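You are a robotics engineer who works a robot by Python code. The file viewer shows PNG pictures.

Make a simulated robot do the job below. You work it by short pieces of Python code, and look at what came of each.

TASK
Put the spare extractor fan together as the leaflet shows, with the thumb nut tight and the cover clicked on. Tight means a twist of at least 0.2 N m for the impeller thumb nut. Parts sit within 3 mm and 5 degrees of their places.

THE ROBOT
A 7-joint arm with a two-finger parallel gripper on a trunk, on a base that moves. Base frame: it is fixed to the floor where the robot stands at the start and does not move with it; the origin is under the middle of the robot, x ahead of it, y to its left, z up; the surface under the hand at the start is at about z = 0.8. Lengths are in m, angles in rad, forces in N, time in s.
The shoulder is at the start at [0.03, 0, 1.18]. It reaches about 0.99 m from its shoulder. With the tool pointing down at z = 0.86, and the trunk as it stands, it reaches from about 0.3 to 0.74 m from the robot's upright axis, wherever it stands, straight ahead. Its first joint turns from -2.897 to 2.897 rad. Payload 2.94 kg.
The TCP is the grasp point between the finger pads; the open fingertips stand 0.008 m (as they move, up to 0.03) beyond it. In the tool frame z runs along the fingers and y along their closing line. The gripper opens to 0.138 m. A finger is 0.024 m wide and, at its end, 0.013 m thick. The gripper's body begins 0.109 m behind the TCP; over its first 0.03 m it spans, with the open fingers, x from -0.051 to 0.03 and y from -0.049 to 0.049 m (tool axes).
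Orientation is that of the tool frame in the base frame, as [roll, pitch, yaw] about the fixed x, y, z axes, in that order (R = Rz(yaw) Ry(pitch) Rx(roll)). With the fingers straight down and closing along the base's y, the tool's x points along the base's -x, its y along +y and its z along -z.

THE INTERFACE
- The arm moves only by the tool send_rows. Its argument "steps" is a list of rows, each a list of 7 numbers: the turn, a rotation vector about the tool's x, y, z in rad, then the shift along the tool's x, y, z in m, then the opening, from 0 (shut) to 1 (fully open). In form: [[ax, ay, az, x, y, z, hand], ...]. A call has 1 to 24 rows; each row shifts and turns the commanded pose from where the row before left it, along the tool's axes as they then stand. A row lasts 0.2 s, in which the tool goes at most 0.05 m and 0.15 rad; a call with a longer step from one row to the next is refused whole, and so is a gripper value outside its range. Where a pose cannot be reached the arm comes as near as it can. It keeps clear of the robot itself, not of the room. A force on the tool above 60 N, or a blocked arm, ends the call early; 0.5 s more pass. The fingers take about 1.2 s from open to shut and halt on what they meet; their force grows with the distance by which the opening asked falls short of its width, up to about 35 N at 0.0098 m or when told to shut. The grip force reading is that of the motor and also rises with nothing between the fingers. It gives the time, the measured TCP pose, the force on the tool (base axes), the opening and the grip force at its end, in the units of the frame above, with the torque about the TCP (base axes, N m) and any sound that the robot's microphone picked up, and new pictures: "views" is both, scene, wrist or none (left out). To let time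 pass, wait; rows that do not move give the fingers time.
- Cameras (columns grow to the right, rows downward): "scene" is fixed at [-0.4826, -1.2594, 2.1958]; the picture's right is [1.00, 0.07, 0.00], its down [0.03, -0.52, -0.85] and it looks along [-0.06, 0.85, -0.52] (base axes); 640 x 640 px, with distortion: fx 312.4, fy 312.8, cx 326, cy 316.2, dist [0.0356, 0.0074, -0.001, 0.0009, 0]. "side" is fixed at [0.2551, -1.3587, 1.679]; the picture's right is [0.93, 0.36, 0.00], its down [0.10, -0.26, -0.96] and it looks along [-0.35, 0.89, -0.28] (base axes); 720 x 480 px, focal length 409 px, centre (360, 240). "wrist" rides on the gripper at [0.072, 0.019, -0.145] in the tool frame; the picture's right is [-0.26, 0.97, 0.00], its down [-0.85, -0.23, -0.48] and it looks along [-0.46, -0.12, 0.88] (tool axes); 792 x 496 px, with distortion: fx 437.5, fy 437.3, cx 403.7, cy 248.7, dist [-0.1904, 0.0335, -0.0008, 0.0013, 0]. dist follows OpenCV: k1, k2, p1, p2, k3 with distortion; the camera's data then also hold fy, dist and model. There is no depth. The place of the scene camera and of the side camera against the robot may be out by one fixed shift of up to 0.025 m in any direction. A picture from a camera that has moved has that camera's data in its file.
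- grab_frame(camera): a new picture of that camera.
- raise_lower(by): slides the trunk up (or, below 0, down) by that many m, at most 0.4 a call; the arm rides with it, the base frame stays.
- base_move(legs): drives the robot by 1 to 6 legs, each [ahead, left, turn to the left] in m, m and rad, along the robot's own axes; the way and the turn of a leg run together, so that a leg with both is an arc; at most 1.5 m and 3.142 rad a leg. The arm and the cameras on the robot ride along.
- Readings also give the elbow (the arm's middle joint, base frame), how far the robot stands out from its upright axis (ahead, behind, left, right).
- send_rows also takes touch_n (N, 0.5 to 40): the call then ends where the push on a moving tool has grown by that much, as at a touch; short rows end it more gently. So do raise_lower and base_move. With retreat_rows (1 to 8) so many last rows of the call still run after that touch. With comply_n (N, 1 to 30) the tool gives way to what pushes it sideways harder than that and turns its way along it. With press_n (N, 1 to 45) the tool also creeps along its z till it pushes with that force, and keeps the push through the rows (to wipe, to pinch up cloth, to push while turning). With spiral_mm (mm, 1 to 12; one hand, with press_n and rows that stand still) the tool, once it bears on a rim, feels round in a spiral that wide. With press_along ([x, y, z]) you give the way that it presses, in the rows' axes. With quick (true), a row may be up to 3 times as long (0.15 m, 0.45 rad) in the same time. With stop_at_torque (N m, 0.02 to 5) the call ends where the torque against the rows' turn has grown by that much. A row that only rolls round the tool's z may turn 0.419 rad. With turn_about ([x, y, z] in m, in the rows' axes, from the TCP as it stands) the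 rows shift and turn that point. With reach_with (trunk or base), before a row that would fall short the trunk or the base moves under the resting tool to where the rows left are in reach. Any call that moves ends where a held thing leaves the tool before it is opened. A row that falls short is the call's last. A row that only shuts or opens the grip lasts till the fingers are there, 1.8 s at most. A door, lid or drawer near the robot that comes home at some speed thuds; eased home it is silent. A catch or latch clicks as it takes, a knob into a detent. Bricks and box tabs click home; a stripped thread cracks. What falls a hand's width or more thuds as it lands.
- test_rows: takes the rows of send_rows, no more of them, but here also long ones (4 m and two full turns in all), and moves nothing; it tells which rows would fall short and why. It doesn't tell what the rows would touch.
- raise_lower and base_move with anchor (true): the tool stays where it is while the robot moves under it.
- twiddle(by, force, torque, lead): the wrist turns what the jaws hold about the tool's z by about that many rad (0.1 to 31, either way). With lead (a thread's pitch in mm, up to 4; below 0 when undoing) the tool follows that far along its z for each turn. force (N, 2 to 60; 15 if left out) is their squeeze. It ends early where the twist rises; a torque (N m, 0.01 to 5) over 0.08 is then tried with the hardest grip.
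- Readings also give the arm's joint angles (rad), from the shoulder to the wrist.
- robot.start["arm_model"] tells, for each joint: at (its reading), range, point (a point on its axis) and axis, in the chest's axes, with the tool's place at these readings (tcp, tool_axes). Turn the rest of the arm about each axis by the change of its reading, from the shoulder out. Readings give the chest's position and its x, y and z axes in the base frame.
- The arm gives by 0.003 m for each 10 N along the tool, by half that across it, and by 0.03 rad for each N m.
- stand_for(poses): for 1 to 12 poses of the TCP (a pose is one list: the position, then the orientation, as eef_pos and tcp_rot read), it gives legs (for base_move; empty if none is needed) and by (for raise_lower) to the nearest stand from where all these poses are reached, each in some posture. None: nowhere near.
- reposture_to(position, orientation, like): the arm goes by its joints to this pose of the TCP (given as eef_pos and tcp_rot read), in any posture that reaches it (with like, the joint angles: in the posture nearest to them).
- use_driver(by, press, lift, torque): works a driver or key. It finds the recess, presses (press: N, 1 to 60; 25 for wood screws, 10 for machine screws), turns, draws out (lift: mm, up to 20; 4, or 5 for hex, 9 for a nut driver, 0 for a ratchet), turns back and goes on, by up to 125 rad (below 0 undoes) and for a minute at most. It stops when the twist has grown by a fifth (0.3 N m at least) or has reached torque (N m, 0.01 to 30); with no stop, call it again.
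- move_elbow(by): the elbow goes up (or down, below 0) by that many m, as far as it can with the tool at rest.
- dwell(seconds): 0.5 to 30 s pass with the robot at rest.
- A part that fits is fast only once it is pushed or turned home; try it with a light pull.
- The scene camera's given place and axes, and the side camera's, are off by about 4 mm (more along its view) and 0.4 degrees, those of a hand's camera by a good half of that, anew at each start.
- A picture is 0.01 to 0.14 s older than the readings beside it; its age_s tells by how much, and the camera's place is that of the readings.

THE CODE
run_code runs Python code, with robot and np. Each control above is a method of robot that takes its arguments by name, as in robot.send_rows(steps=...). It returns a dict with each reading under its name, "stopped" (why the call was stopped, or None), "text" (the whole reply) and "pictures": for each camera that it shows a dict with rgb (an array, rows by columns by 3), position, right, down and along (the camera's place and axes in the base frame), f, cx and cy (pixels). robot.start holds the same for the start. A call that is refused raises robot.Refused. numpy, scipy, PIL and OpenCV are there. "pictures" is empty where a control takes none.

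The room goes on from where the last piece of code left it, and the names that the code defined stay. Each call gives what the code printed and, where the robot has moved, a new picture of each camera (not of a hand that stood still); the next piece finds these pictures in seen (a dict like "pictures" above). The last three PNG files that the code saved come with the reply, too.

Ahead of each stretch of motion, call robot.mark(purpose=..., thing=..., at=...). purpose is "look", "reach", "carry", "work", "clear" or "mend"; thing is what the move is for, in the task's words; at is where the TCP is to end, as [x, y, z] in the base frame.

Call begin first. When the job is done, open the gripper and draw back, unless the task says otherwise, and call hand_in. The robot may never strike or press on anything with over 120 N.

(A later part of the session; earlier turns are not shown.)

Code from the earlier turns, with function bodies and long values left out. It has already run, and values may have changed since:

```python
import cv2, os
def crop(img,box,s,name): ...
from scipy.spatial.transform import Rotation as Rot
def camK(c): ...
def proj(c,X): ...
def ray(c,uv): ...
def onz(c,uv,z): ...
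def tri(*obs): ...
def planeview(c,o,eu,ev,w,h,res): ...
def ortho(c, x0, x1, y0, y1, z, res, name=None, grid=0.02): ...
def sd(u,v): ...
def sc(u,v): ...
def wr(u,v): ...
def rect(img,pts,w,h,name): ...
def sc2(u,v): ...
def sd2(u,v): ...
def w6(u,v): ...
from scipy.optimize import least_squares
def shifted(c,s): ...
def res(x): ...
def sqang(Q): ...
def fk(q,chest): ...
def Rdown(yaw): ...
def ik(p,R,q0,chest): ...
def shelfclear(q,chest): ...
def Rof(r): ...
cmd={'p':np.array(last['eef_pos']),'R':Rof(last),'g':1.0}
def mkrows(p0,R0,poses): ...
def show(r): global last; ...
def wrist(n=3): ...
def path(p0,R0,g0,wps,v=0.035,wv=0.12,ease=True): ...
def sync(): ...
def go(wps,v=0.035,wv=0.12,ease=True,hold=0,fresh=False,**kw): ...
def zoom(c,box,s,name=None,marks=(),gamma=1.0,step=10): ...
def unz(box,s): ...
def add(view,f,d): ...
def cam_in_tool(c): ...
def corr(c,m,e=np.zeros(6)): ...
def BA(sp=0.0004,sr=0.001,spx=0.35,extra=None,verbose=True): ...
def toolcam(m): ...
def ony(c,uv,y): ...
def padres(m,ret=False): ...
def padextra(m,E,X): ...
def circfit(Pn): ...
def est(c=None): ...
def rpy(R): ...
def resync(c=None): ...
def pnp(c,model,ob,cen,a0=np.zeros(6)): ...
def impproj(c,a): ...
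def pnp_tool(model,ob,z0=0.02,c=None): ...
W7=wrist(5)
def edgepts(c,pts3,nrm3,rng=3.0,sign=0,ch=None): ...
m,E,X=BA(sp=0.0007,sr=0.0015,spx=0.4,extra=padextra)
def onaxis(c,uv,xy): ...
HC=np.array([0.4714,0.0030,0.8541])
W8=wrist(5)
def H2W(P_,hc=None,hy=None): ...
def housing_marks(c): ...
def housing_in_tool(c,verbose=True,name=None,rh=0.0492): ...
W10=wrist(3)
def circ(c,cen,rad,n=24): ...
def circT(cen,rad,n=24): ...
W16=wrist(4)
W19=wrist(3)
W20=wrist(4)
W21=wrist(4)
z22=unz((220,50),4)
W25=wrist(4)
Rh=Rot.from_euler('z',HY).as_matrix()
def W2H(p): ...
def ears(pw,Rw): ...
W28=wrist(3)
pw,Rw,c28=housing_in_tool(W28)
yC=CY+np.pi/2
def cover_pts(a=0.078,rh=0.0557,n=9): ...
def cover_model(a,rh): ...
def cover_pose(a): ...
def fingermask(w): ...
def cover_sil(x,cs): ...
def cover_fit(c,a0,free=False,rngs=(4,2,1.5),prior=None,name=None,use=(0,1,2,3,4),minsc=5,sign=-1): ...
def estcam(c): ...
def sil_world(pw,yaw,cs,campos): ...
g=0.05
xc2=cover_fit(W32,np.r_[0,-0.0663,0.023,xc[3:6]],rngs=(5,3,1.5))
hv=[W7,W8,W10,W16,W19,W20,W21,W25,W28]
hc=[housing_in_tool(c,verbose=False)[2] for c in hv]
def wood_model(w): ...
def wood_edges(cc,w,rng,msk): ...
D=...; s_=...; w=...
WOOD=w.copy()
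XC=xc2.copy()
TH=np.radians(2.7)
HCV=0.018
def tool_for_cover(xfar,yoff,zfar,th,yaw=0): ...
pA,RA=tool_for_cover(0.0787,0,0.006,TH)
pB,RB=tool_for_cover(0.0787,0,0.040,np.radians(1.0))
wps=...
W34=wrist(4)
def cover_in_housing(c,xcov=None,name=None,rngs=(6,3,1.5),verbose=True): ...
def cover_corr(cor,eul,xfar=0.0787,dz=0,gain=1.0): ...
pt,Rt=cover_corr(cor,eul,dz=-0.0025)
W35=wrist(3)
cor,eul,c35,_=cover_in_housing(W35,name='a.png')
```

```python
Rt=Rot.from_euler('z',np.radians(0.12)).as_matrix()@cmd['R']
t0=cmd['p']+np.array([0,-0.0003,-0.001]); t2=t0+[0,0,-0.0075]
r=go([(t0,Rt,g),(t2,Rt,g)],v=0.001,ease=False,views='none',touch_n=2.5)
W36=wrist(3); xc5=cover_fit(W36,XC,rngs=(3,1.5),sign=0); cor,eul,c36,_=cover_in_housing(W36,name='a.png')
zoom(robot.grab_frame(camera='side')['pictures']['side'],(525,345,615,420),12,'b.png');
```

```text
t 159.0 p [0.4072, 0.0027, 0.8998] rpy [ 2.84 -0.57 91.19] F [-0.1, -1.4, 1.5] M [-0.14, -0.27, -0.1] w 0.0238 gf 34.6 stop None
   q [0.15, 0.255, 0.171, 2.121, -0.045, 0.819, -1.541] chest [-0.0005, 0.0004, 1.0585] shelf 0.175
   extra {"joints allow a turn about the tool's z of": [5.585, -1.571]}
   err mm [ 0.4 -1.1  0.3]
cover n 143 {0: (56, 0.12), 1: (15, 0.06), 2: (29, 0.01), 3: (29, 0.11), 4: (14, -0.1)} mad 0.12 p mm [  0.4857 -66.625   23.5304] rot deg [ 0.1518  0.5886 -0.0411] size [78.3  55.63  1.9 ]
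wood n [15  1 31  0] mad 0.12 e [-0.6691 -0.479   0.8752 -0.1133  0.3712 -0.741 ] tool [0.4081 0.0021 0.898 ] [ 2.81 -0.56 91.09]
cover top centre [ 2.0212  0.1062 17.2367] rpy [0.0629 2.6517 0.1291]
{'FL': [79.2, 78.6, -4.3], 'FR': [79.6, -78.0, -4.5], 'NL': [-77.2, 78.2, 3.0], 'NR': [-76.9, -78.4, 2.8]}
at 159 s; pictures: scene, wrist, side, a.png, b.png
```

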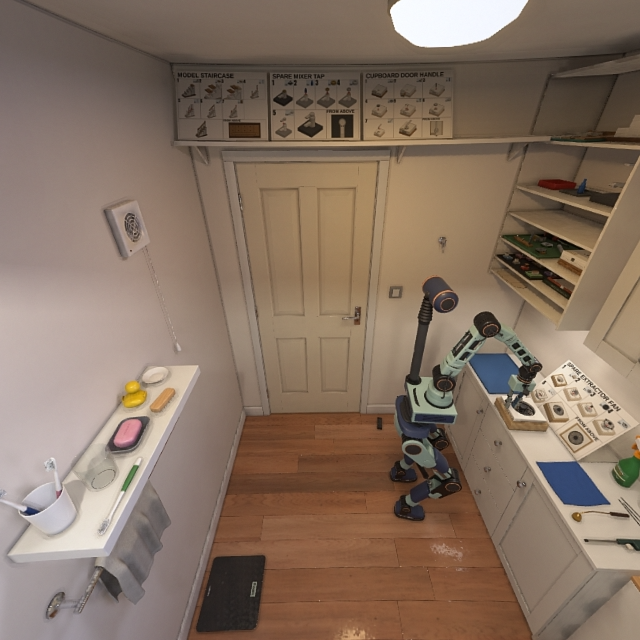

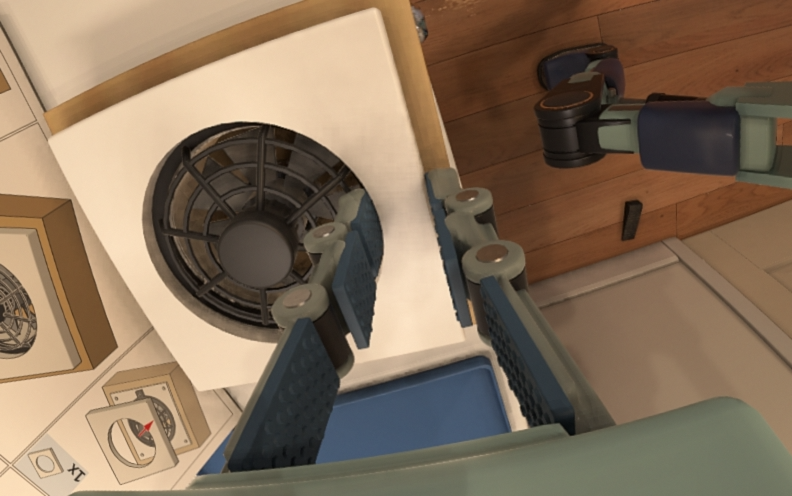

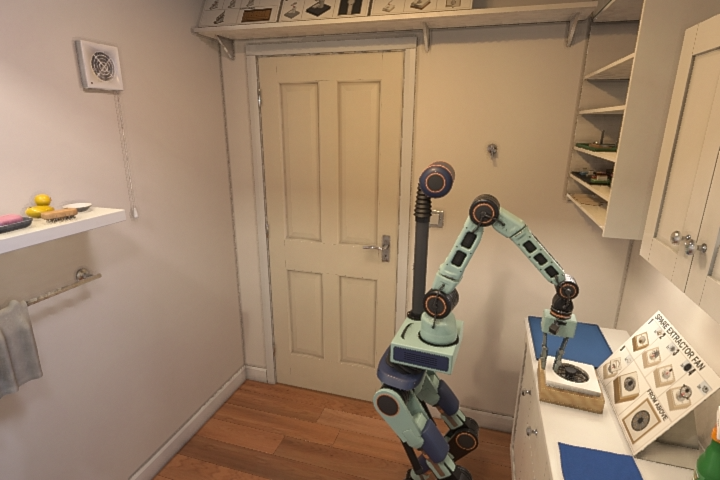

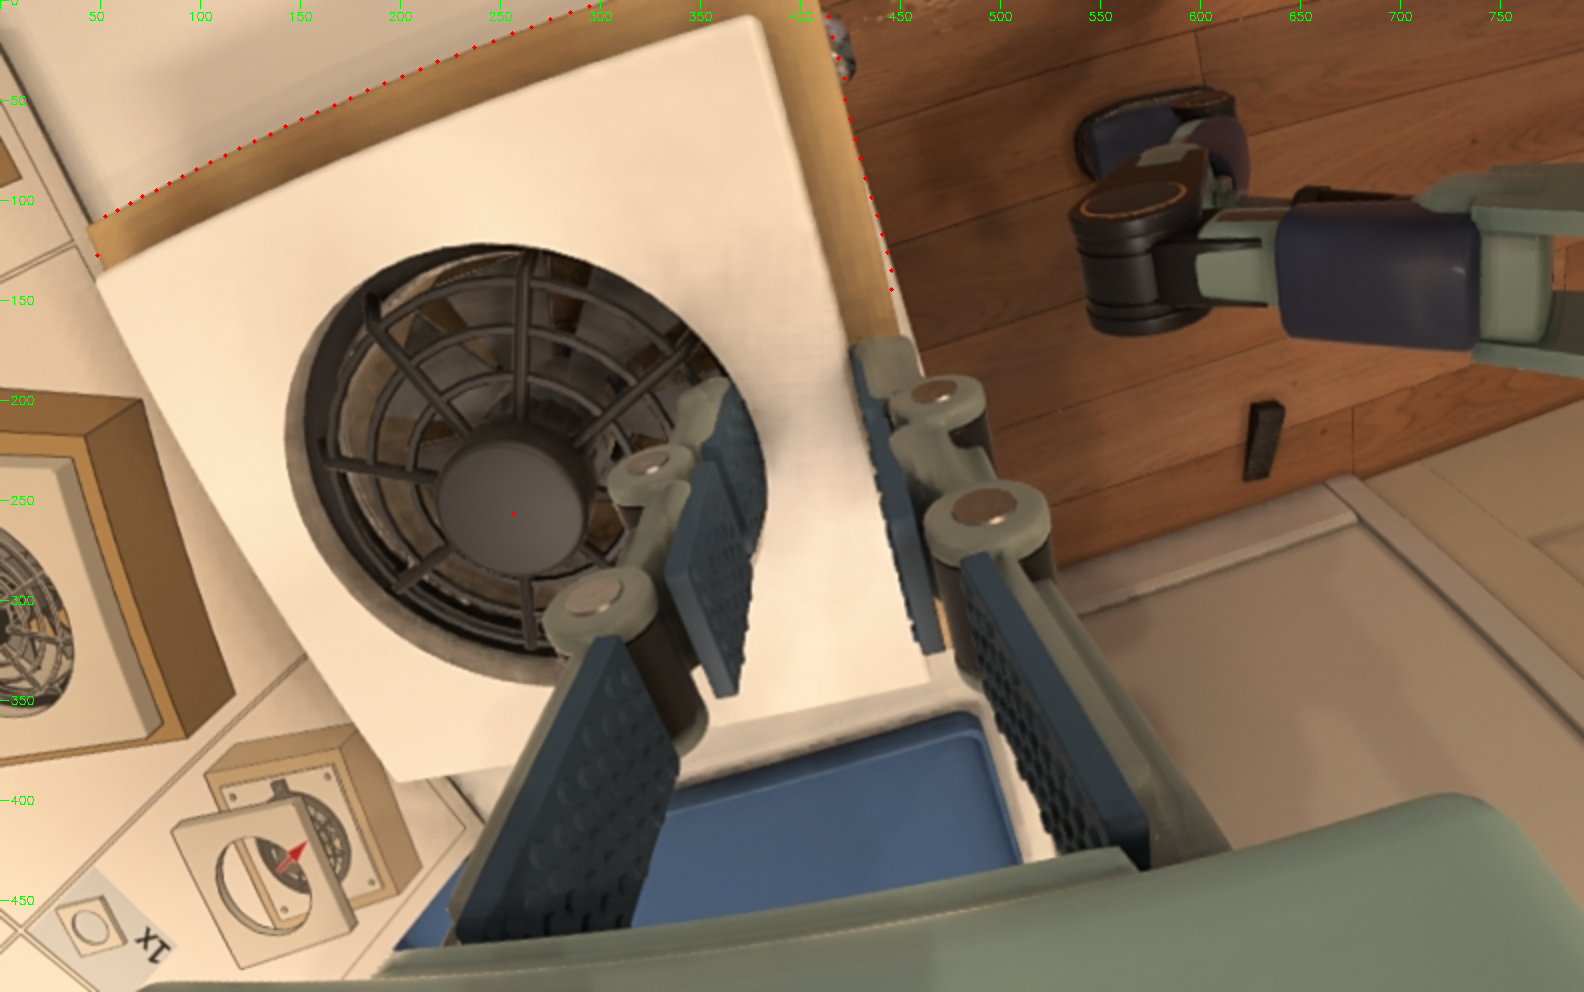

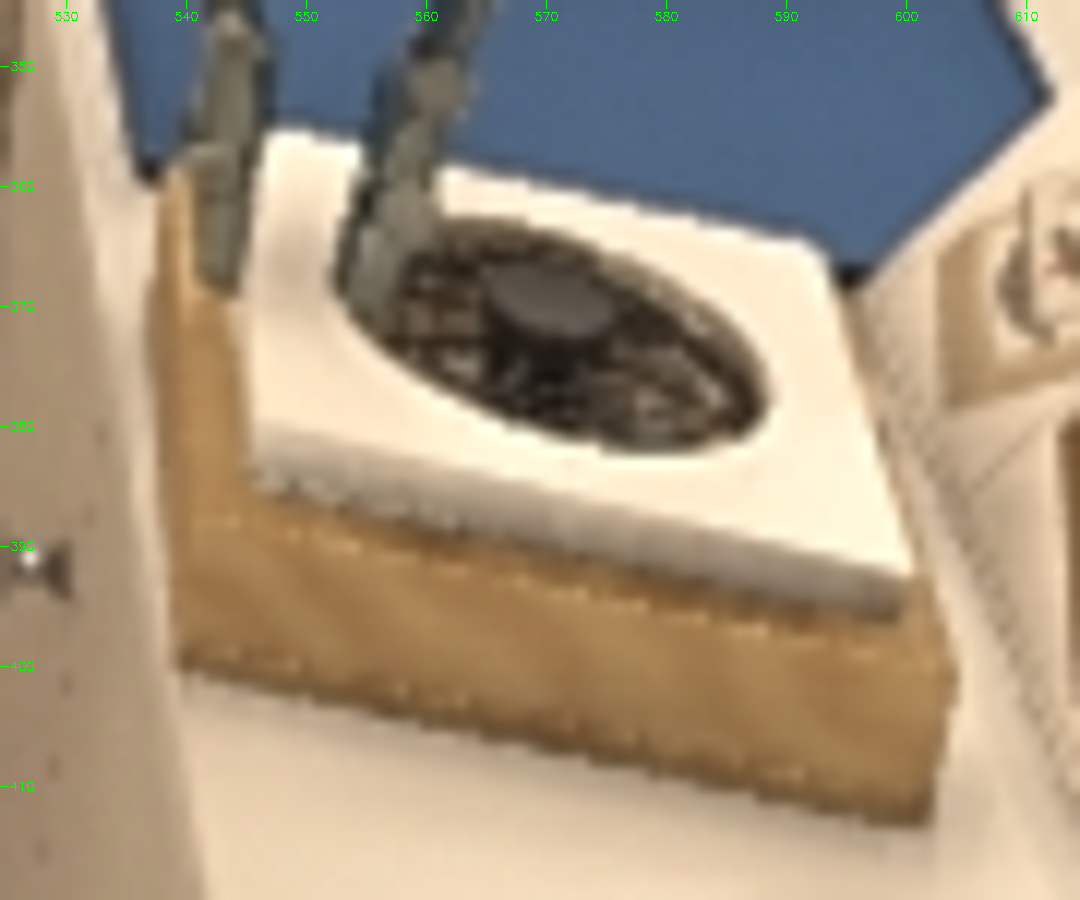

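```python
def hinge_pose(p,R,dth,shift):
    """turn the tool about the far skirt's lower edge so that the near side sinks by dth"""
    pc,Rc=cover_pose(XC); h=p+R@(pc+Rc@np.array([0.0783,0,-HCV]))
    Q=Rot.from_rotvec(-dth*Rh[:,1]).as_matrix()
    return h+Q@(p-h)+Rh@np.array(shift),Q@R
p1,R1=hinge_pose(cmd['p'],cmd['R'],np.radians(0.15),[-0.0012,0,0.0007])
p2,R2=hinge_pose(cmd['p'],cmd['R'],np.radians(0.7),[-0.0013,0,0.0009])
r=go([(p1,R1,g),(p2,R2,g)],v=0.001,ease=False,views='none',touch_n=3)
W37=wrist(3); xc5=cover_fit(W37,XC,rngs=(3,1.5),sign=0); cor,eul,c37,_=cover_in_housing(W37)
zoom(W37,(250,130,480,360),5,'a.png',gamma=0.7);
```

```text
t 159.8 p [0.4058, 0.0026, 0.8993] rpy [ 2.21 -0.57 91.08] F [-0.4, 0.5, 0.4] M [-0.12, -0.15, -0.03] w 0.0238 gf 34.1 stop None
   q [0.154, 0.246, 0.171, 2.136, -0.044, 0.801, -1.546] chest [-0.0003, 0.0006, 1.0585] shelf 0.179
   extra {"joints allow a turn about the tool's z of": [5.585, -1.571]}
   err mm [ 0.9 -1.2  0.6]
cover n 143 {0: (56, 0.11), 1: (15, 0.08), 2: (29, 0.03), 3: (29, 0.1), 4: (14, -0.11)} mad 0.11 p mm [  0.4884 -66.6509  23.5358] rot deg [ 0.152   0.6044 -0.0429] size [78.3  55.63  1.9 ]
wood n [15  1 31  0] mad 0.1 e [-0.4193 -0.7467  0.9514 -0.3124 -0.4233  0.1235] tool [0.406  0.0021 0.8972] [ 2.24 -0.58 91.07]
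cover top centre [ 0.192  0.119 17.048] rpy [0.0816 2.0809 0.1109]
{'FL': [77.6, 78.6, -3.7], 'FR': [77.9, -78.0, -3.9], 'NL': [-78.9, 78.3, 2.0], 'NR': [-78.6, -78.3, 1.8]}
at 160 s; pictures: scene, wrist, side, a.png
```

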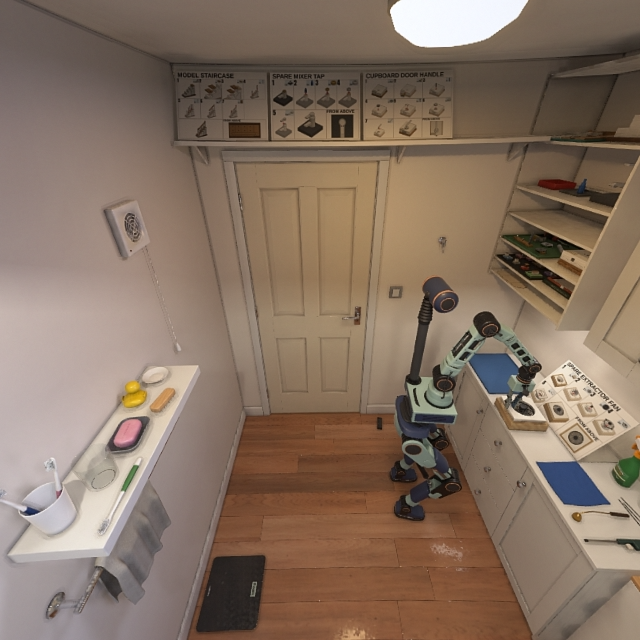

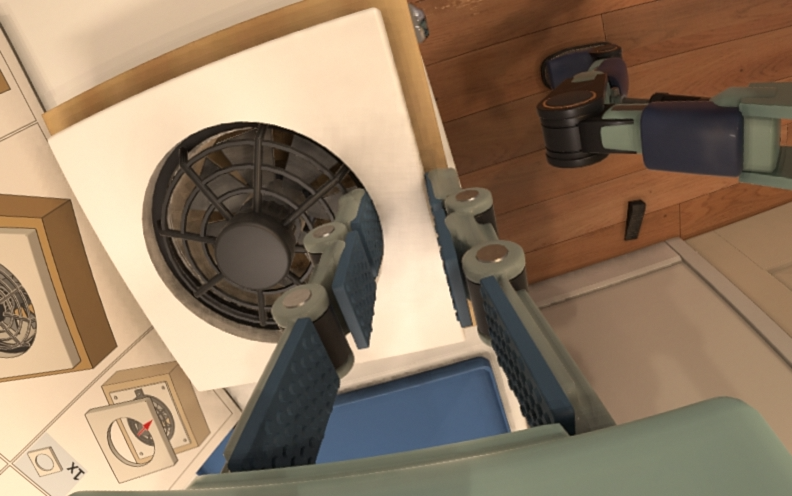

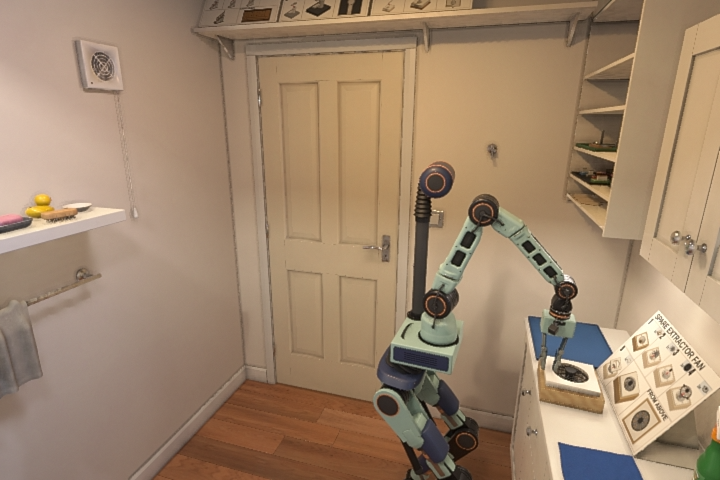

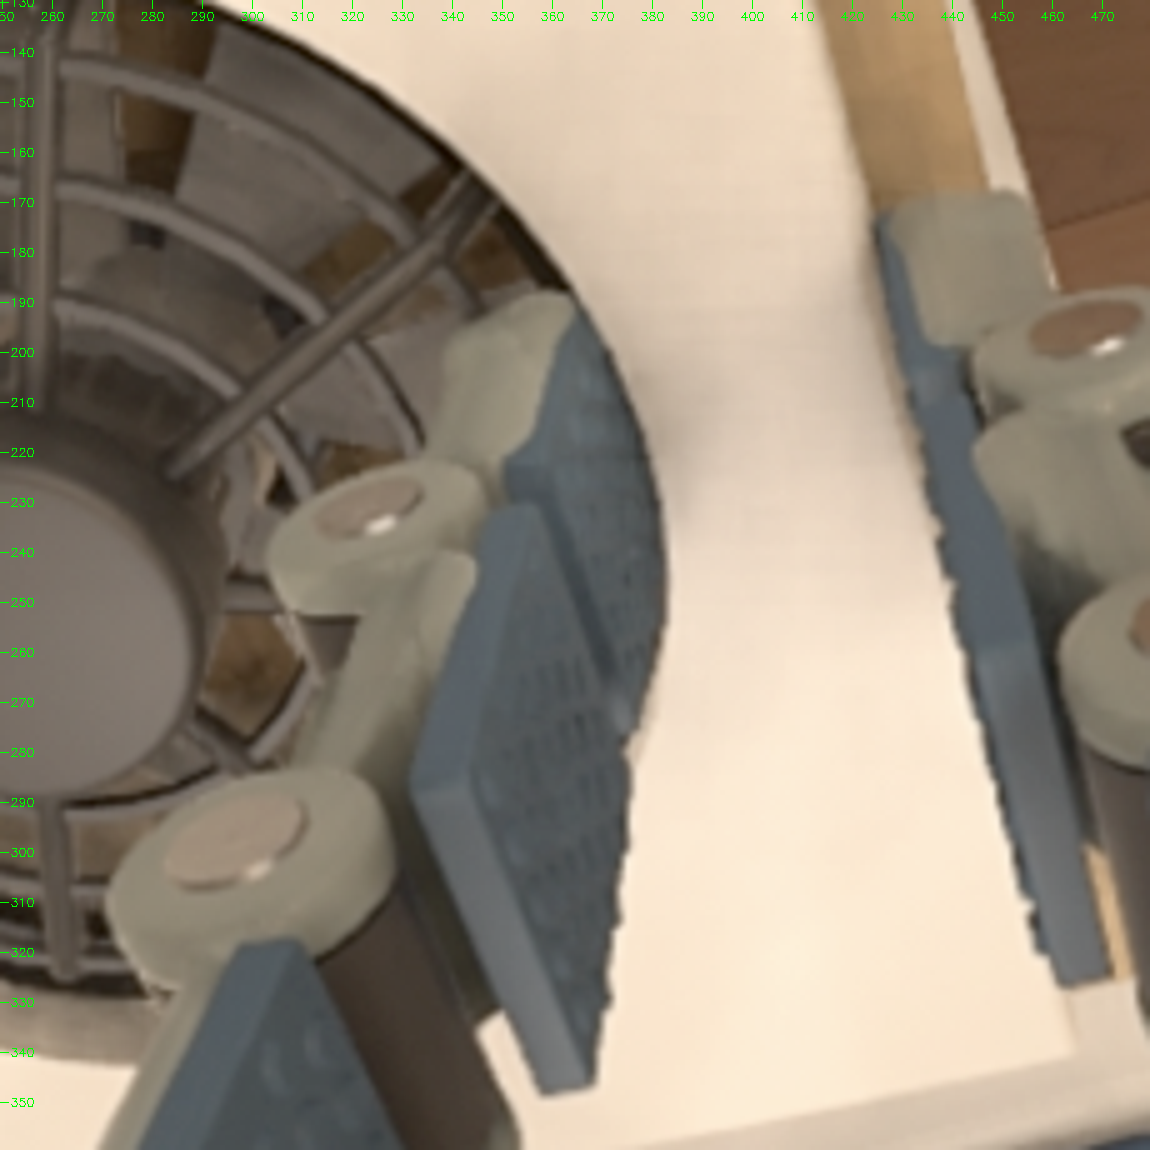

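```python
wps=[hinge_pose(cmd['p'],cmd['R'],np.radians(a),[0.0003,0,0.0003*min(1,a)])+(g,) for a in (0.3,0.7,1.1,1.5,1.8,2.1)]
rows=mkrows(cmd['p'],cmd['R'],wps)
r=show(robot.send_rows(steps=rows,touch_n=3))
if r['stopped']: sync()
else: cmd['p'],cmd['R']=wps[-1][:2]
W38=wrist(3); xc5=cover_fit(W38,XC,rngs=(3,1.5),sign=0); cor,eul,c38,_=cover_in_housing(W38,xcov=xc5)
zoom(W38,(250,130,480,360),5,'a.png',gamma=0.7);
zoom(robot.grab_frame(camera='side')['pictures']['side'],(525,345,615,420),12,'b.png');
```

```text
t 161.1 p [0.4043, 0.003, 0.896] rpy [ 1.01 -1.03 91.02] F [1.5, 0.3, 0.2] M [-0.07, -0.04, 0.01] w 0.0238 gf 34.9 stop stopped in row 4: the force on the tool changed by as much as was asked; the commanded pose now lies on the row's line, as far along as the tool got
   q [0.161, 0.237, 0.173, 2.159, -0.033, 0.77, -1.557] chest [-0.0002, 0.0005, 1.0585] shelf 0.185
   extra {"joints allow a turn about the tool's z of": [5.585, -1.571], 'stopped in row 4': "the force on the tool changed by as much as was asked; the commanded pose now lies on the row's line, as far along as the tool got"}
cover n 143 {0: (56, 0.12), 1: (15, 0.06), 2: (29, 0.04), 3: (29, 0.1), 4: (14, -0.1)} mad 0.11 p mm [  0.4963 -66.6696  23.5642] rot deg [ 0.1587  0.5982 -0.0432] size [78.3  55.63  1.9 ]
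wood n [14  1 31  0] mad 0.09 e [-0.7797 -1.9258  3.331  -0.3166  0.1086 -0.6982] tool [0.4046 0.0015 0.8918] [ 1.09 -1.01 91.  ]
cover top centre [-0.6543 -0.3742 12.9142] rpy [0.4177 0.9273 0.0063]
{'FL': [77.3, 78.1, -5.8], 'FR': [77.3, -78.5, -6.9], 'NL': [-79.2, 78.0, -3.2], 'NR': [-79.2, -78.5, -4.4]}
at 161 s; pictures: scene, wrist, side, a.png, b.png
```

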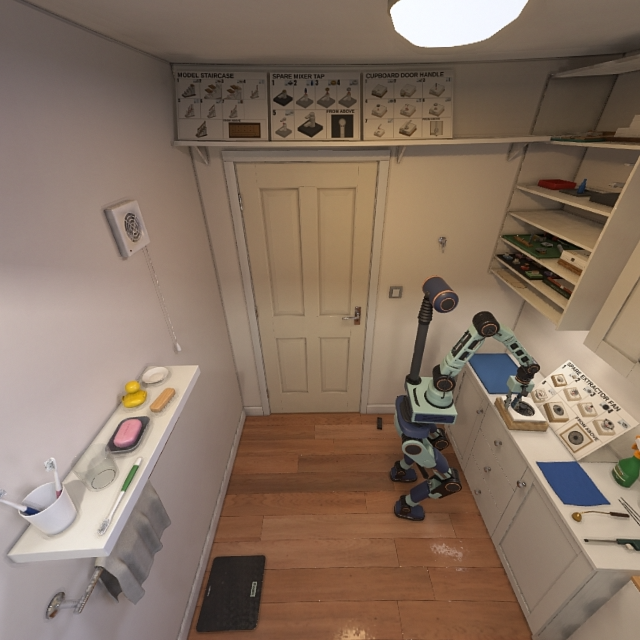

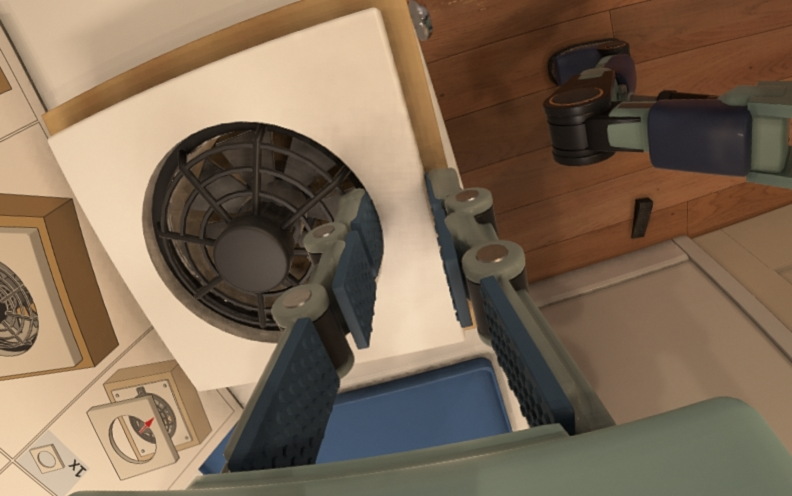

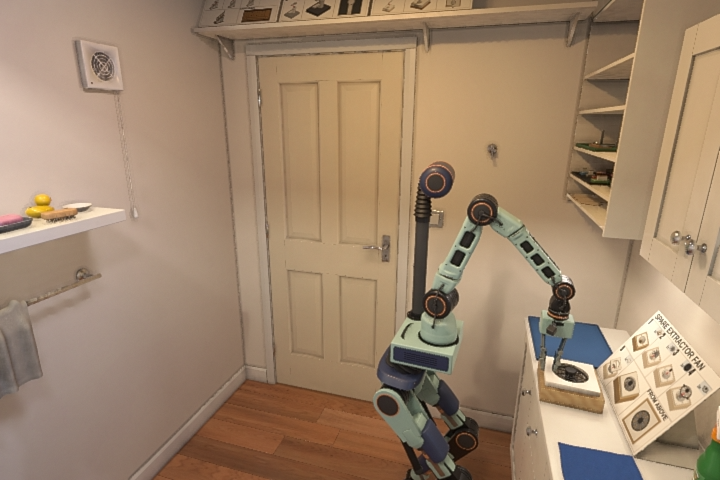

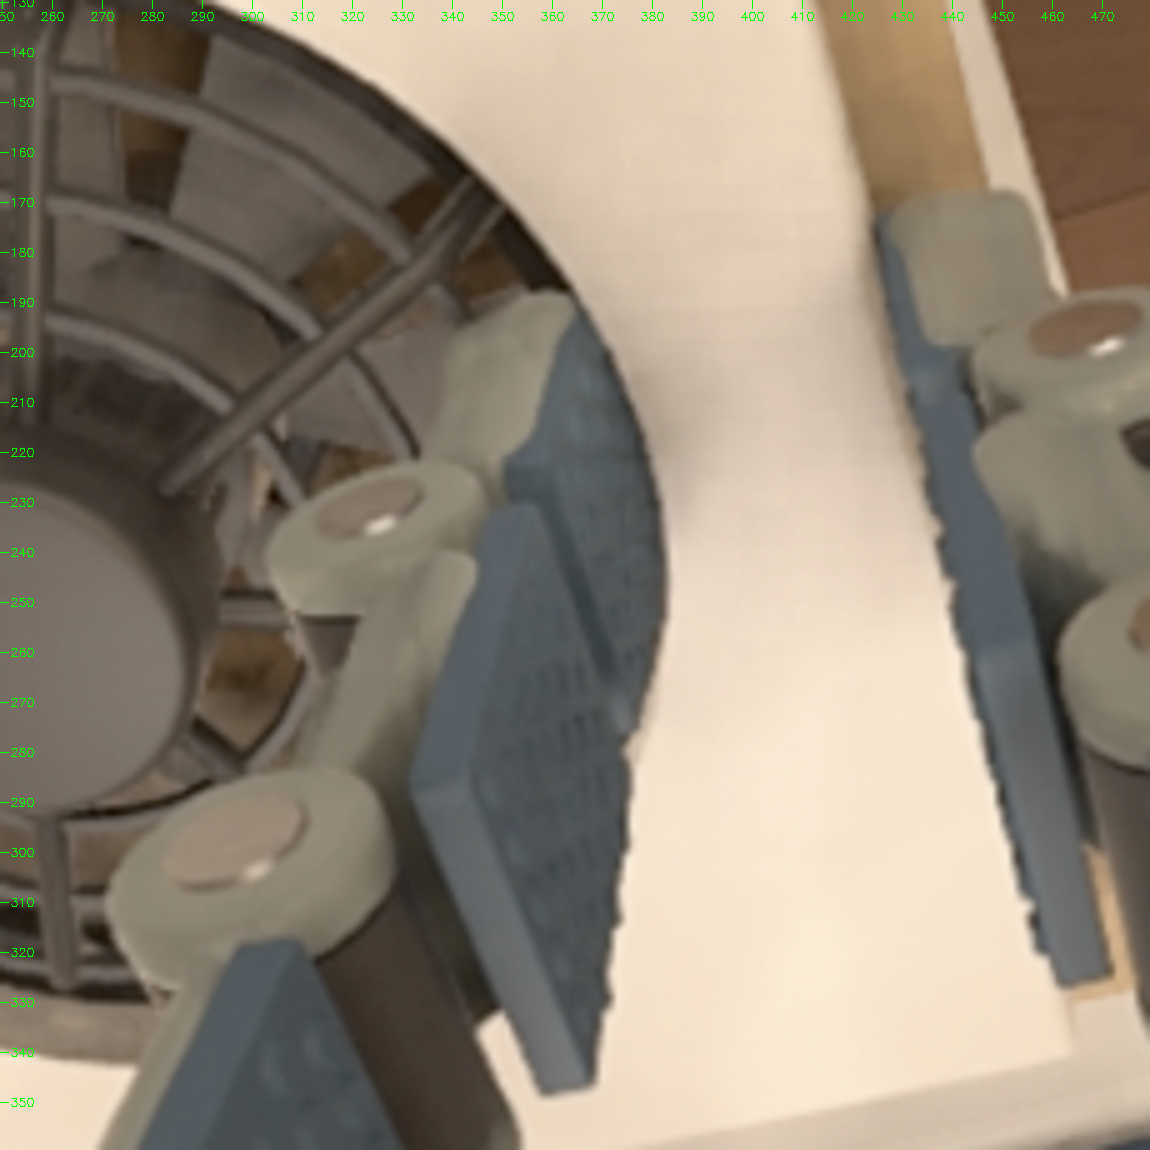

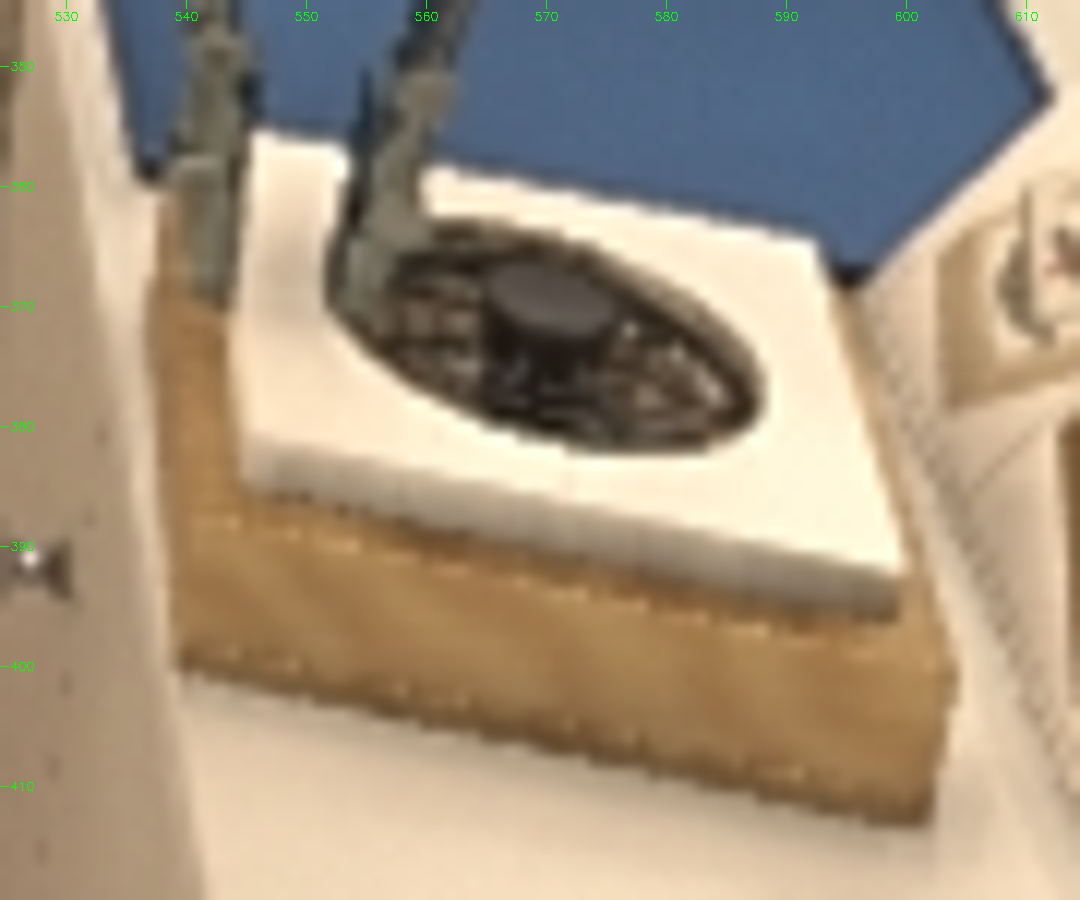

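```python
pe,Re=est(W38); cmd['p'],cmd['R']=pe,Re
Qx=Rot.from_rotvec(-np.radians(0.35)*Rh[:,0]).as_matrix()
p1,R1=hinge_pose(pe,Qx@Re,np.radians(0.4),[0.0008,0.0002,0.0004])
p2,R2=hinge_pose(pe,Qx@Re,np.radians(0.85),[0.0008,0.0002,0.0008])
robot.mark(purpose='work',thing='cover',at=[0.405,0.002,0.892])
rows=mkrows(pe,Re,[(p1,R1,g),(p2,R2,g),(p2,R2,g),(p2,R2,g),(p2,R2,g)])
r=show(robot.send_rows(steps=rows,press_n=6)); sync()
W39=wrist(3); xc5=cover_fit(W39,XC,rngs=(3,1.5),sign=0); cor,eul,c39,_=cover_in_housing(W39,xcov=xc5)
print(est(W39)[0])
zoom(W39,(0,0,792,496),2,'a.png',step=50);
zoom(robot.grab_frame(camera='side')['pictures']['side'],(525,345,615,420),12,'b.png');
```

```text
t 162.3 p [0.4055, 0.0028, 0.8937] rpy [ 0.26 -0.34 90.96] F [-0.4, -3.2, 4.8] M [-0.26, -0.13, -0.17] w 0.0238 gf 35.2 stop None
   q [0.15, 0.236, 0.171, 2.173, -0.049, 0.742, -1.536] chest [-0.0007, 0.0002, 1.0586] shelf 0.188
   extra {'mean force': [-0.45, -2.53, 2.91], "joints allow a turn about the tool's z of": [5.585, -1.571], 'heard': 'snap'}
cover n 144 {0: (56, 0.1), 1: (15, 0.03), 2: (29, 0.02), 3: (29, 0.09), 4: (15, -0.04)} mad 0.1 p mm [  0.4843 -66.7205  23.5185] rot deg [ 0.3293  0.5981 -0.0475] size [78.3  55.63  1.9 ]
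wood n [14  1 31  0] mad 0.08 e [-0.521  -2.3603  2.5793 -0.315  -0.3437  0.0086] tool [0.4055 0.0016 0.8889] [ 0.33 -0.42 90.9 ]
cover top centre [ 0.6697 -0.6514 10.8979] rpy [-0.1804 -0.0001 -0.1013]
{'FL': [79.1, 77.5, -7.3], 'FR': [78.8, -79.1, -6.9], 'NL': [-77.5, 77.7, -7.3], 'NR': [-77.8, -78.9, -6.9]}
[0.4053 0.0033 0.8935]
at 162 s; pictures: scene, wrist, side, a.png, b.png
```

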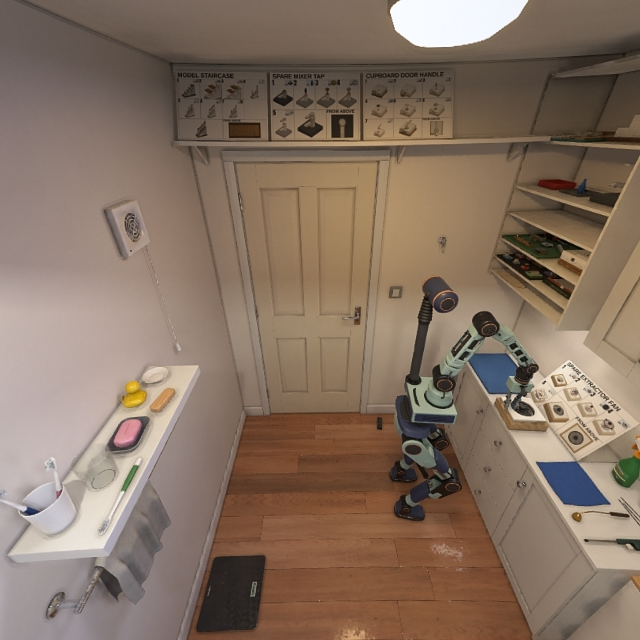

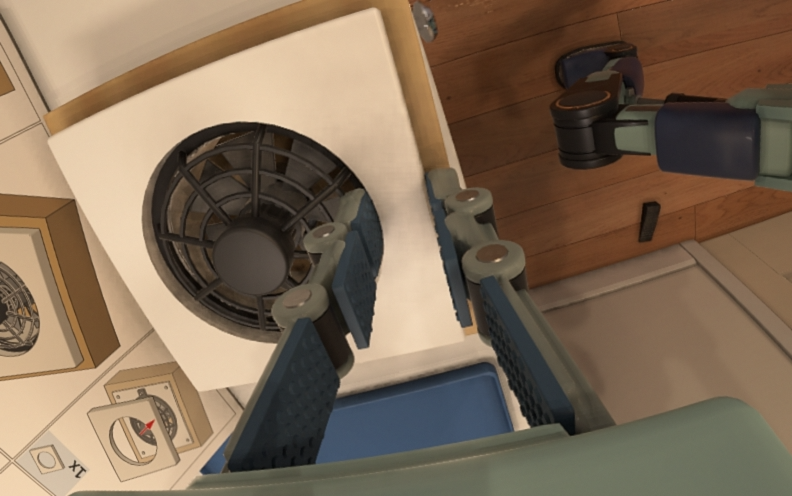

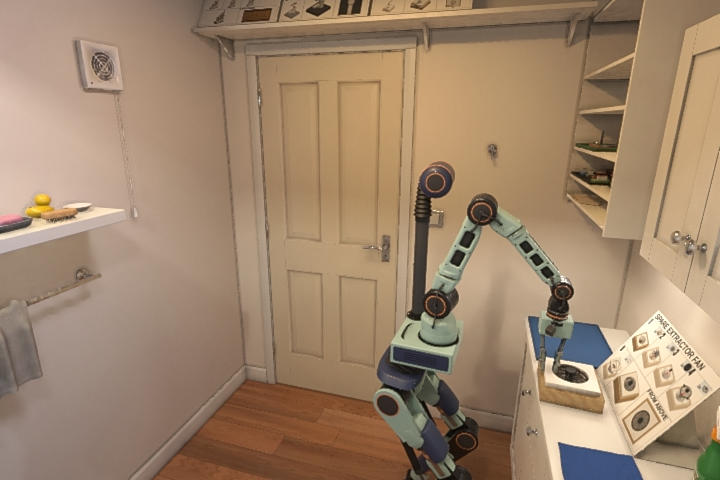

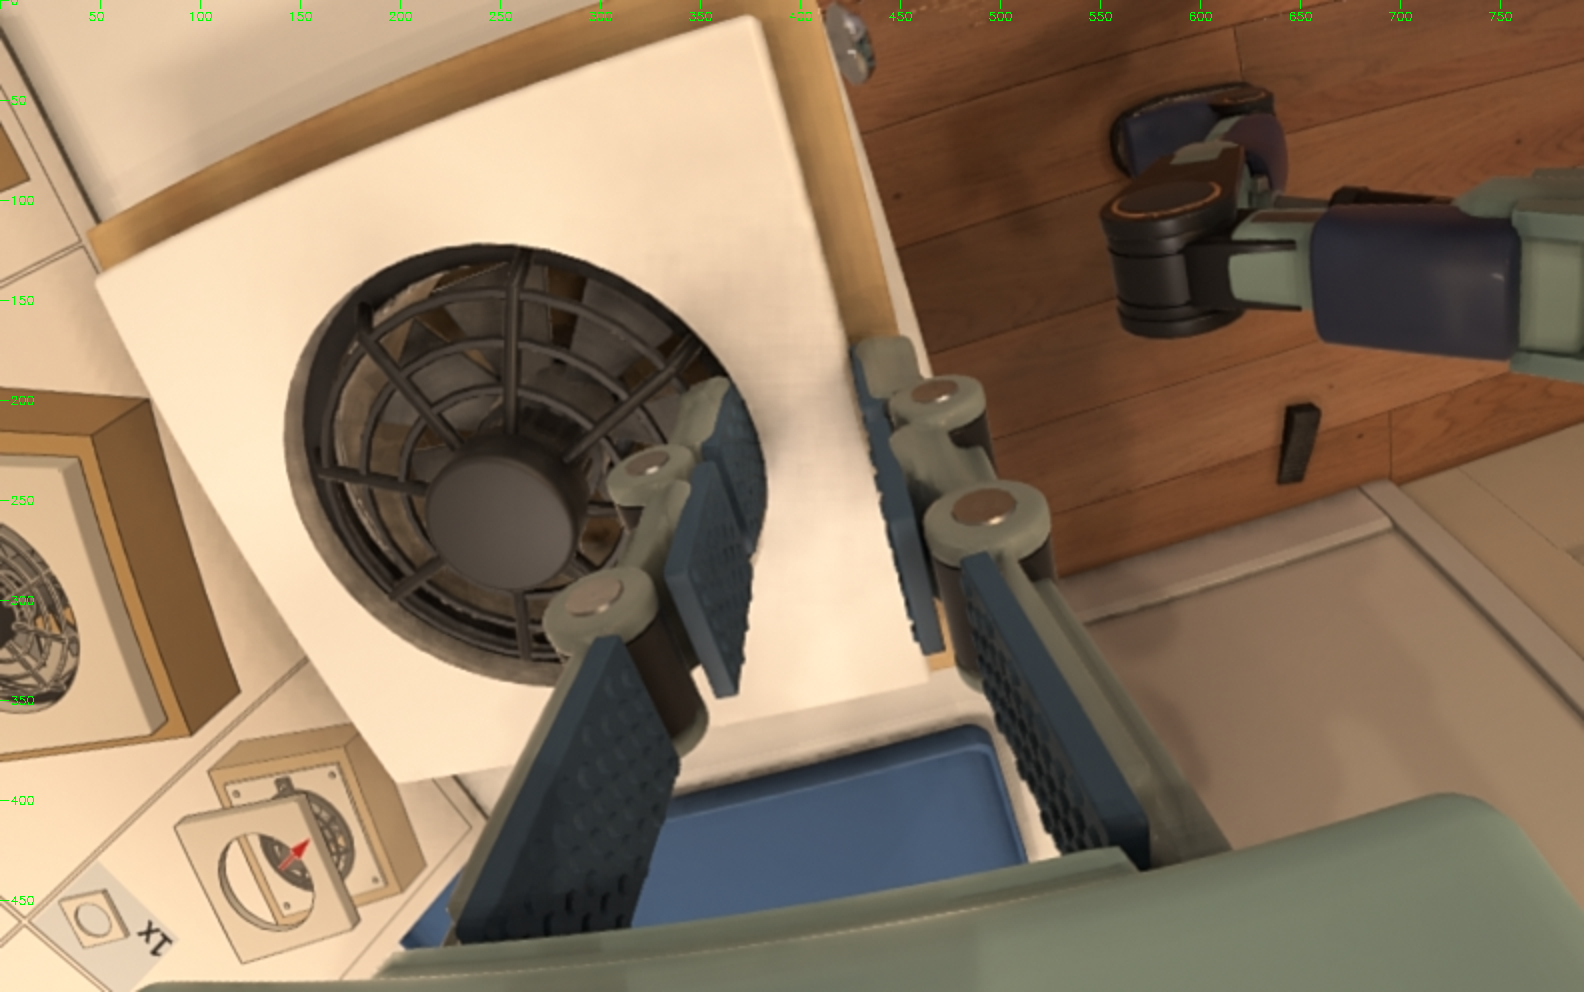

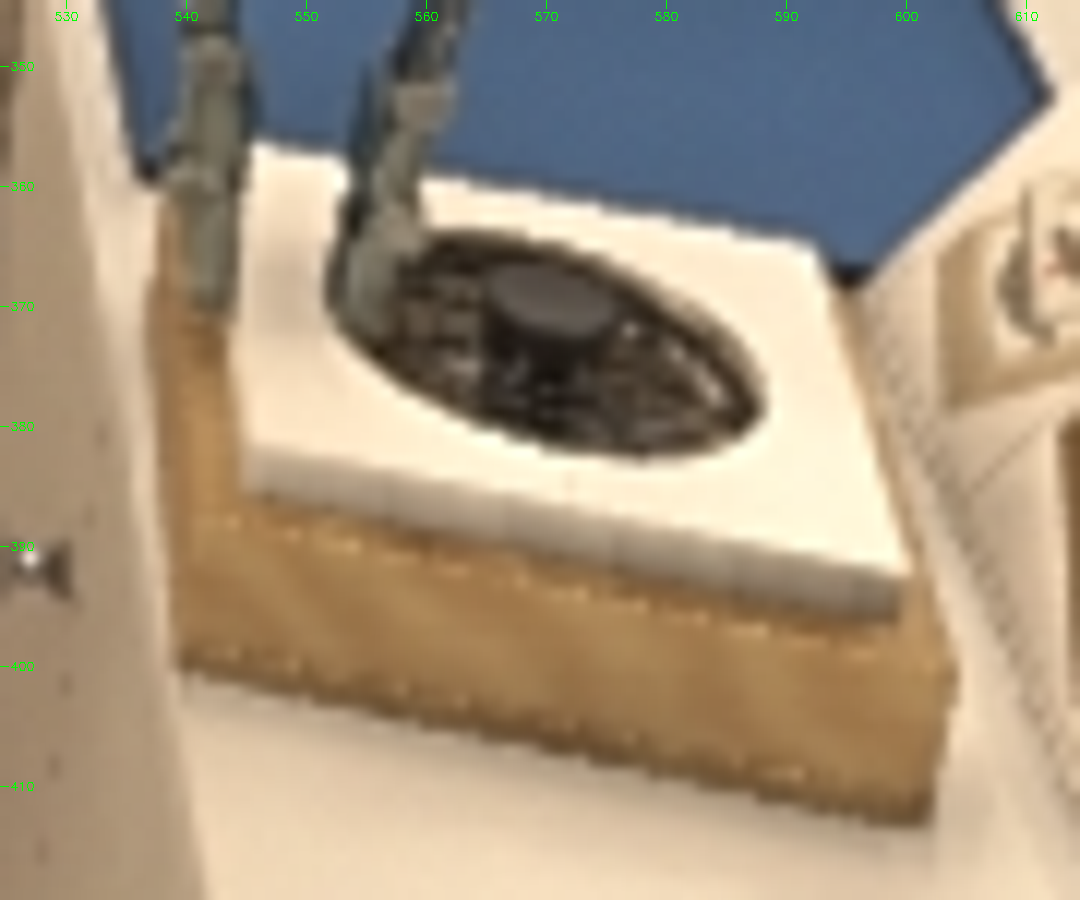

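```python
r=show(robot.send_rows(steps=[[0,0,0,0,0,-0.0012,g],[0,0,0,0,0,-0.0012,g]]+[[0,0,0,0,0,0,g]]*3))
W40=wrist(3); xc6=cover_fit(W40,XC,rngs=(3,1.5),sign=0); cor,eul,c40,_=cover_in_housing(W40,xcov=xc6)
a=W39['rgb'].astype(np.float32).mean(2); b=W40['rgb'].astype(np.float32).mean(2)
print('guard shift px',cv2.phaseCorrelate(a[150:310,170:300],b[150:310,170:300]))
```

```text
t 163.4 p [0.4055, 0.0028, 0.8937] rpy [ 0.32 -0.4  90.73] F [0.7, -3.2, 0.1] M [-0.3, -0.02, -0.09] w 0.0238 gf 35.2 stop None
   q [0.152, 0.234, 0.171, 2.175, -0.049, 0.742, -1.534] chest [-0.0003, 0.0003, 1.0585] shelf 0.188
   extra {'mean force': [0.16, -3.47, -0.27], "joints allow a turn about the tool's z of": [5.585, -1.571]}
cover n 144 {0: (56, 0.08), 1: (15, 0.02), 2: (29, 0.0), 3: (29, 0.06), 4: (15, -0.03)} mad 0.09 p mm [  0.4807 -66.7092  23.4886] rot deg [ 0.3182  0.5886 -0.0522] size [78.3  55.63  1.9 ]
wood n [14  1 31  0] mad 0.08 e [-0.6845 -2.2764  2.4683 -0.3617 -1.125   1.206 ] tool [0.4056 0.0017 0.889 ] [ 0.36 -0.44 90.86]
cover top centre [ 0.6954 -0.6468 11.0128] rpy [-0.149   0.0454 -0.133 ]
{'FL': [79.2, 77.4, -7.3], 'FR': [78.8, -79.2, -6.8], 'NL': [-77.4, 77.8, -7.1], 'NR': [-77.8, -78.8, -6.7]}
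guard shift px ((0.48178840983464966, -0.024164613773336896), 1.0054977005940897)
at 163 s; pictures: scene, wrist, side
```

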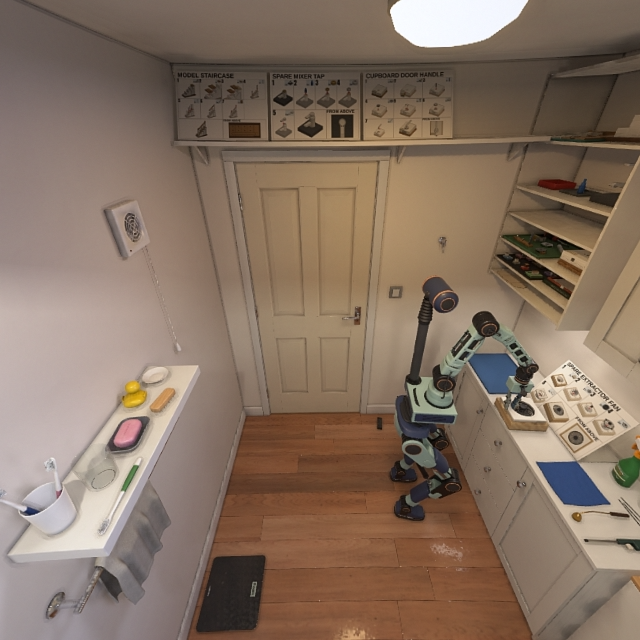

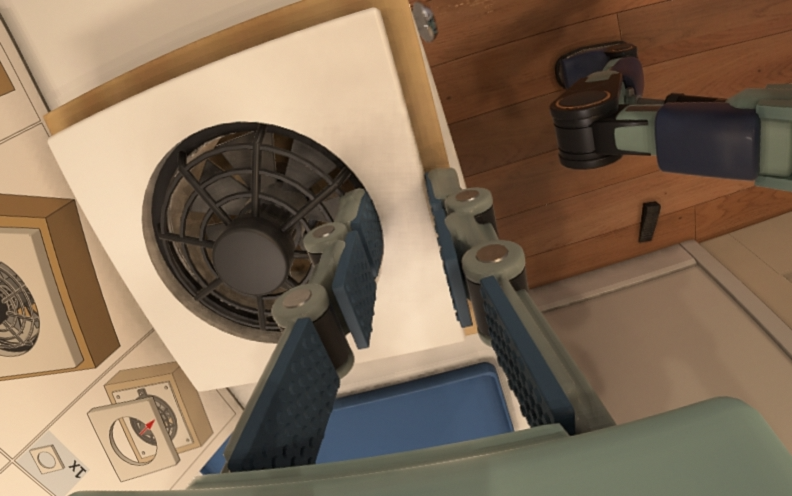

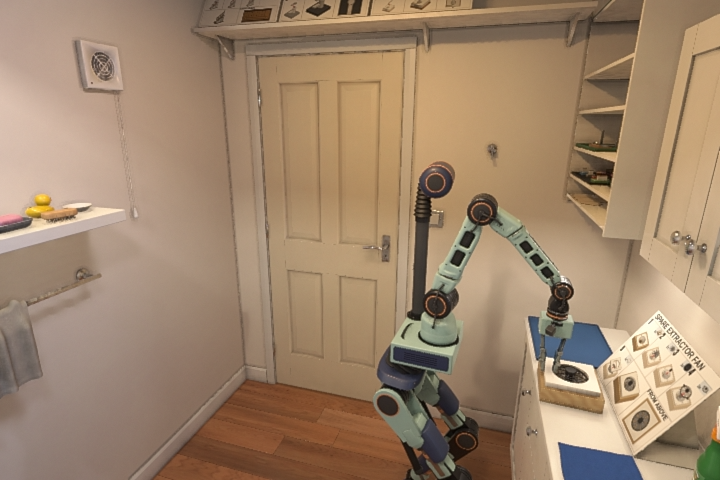

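```python
r=show(robot.send_rows(steps=[[0,0,0,0,0,-0.0014,g]]+[[0,0,0,0,0,0,g]]*3))
W41=wrist(3); xc6=cover_fit(W41,XC,rngs=(3,1.5),sign=0); cor,eul,c41,_=cover_in_housing(W41,xcov=xc6)
```

```text
t 164.3 p [0.4055, 0.0028, 0.8937] rpy [ 0.32 -0.4  90.73] F [-0.2, -3.5, -2.5] M [-0.3, -0.02, -0.02] w 0.0238 gf 35.0 stop None
   q [0.15, 0.234, 0.171, 2.175, -0.049, 0.742, -1.534] chest [-0.0002, 0.0003, 1.0585] shelf 0.188
   extra {'mean force': [0.6, -3.64, -2.11], "joints allow a turn about the tool's z of": [5.585, -1.571]}
cover n 144 {0: (56, 0.1), 1: (15, 0.05), 2: (29, 0.02), 3: (29, 0.09), 4: (15, -0.04)} mad 0.1 p mm [  0.4831 -66.7191  23.5091] rot deg [ 0.3118  0.5831 -0.0525] size [78.3  55.63  1.9 ]
wood n [14  1 31  0] mad 0.07 e [-0.6753 -2.235   2.405  -0.3606 -1.1559  1.2618] tool [0.4055 0.0017 0.8891] [ 0.37 -0.43 90.86]
cover top centre [ 0.6927 -0.6541 11.0593] rpy [-0.1484  0.0534 -0.1315]
{'FL': [79.2, 77.4, -7.2], 'FR': [78.8, -79.2, -6.8], 'NL': [-77.4, 77.8, -7.1], 'NR': [-77.8, -78.8, -6.7]}
at 164 s; pictures: scene, wrist, side
```

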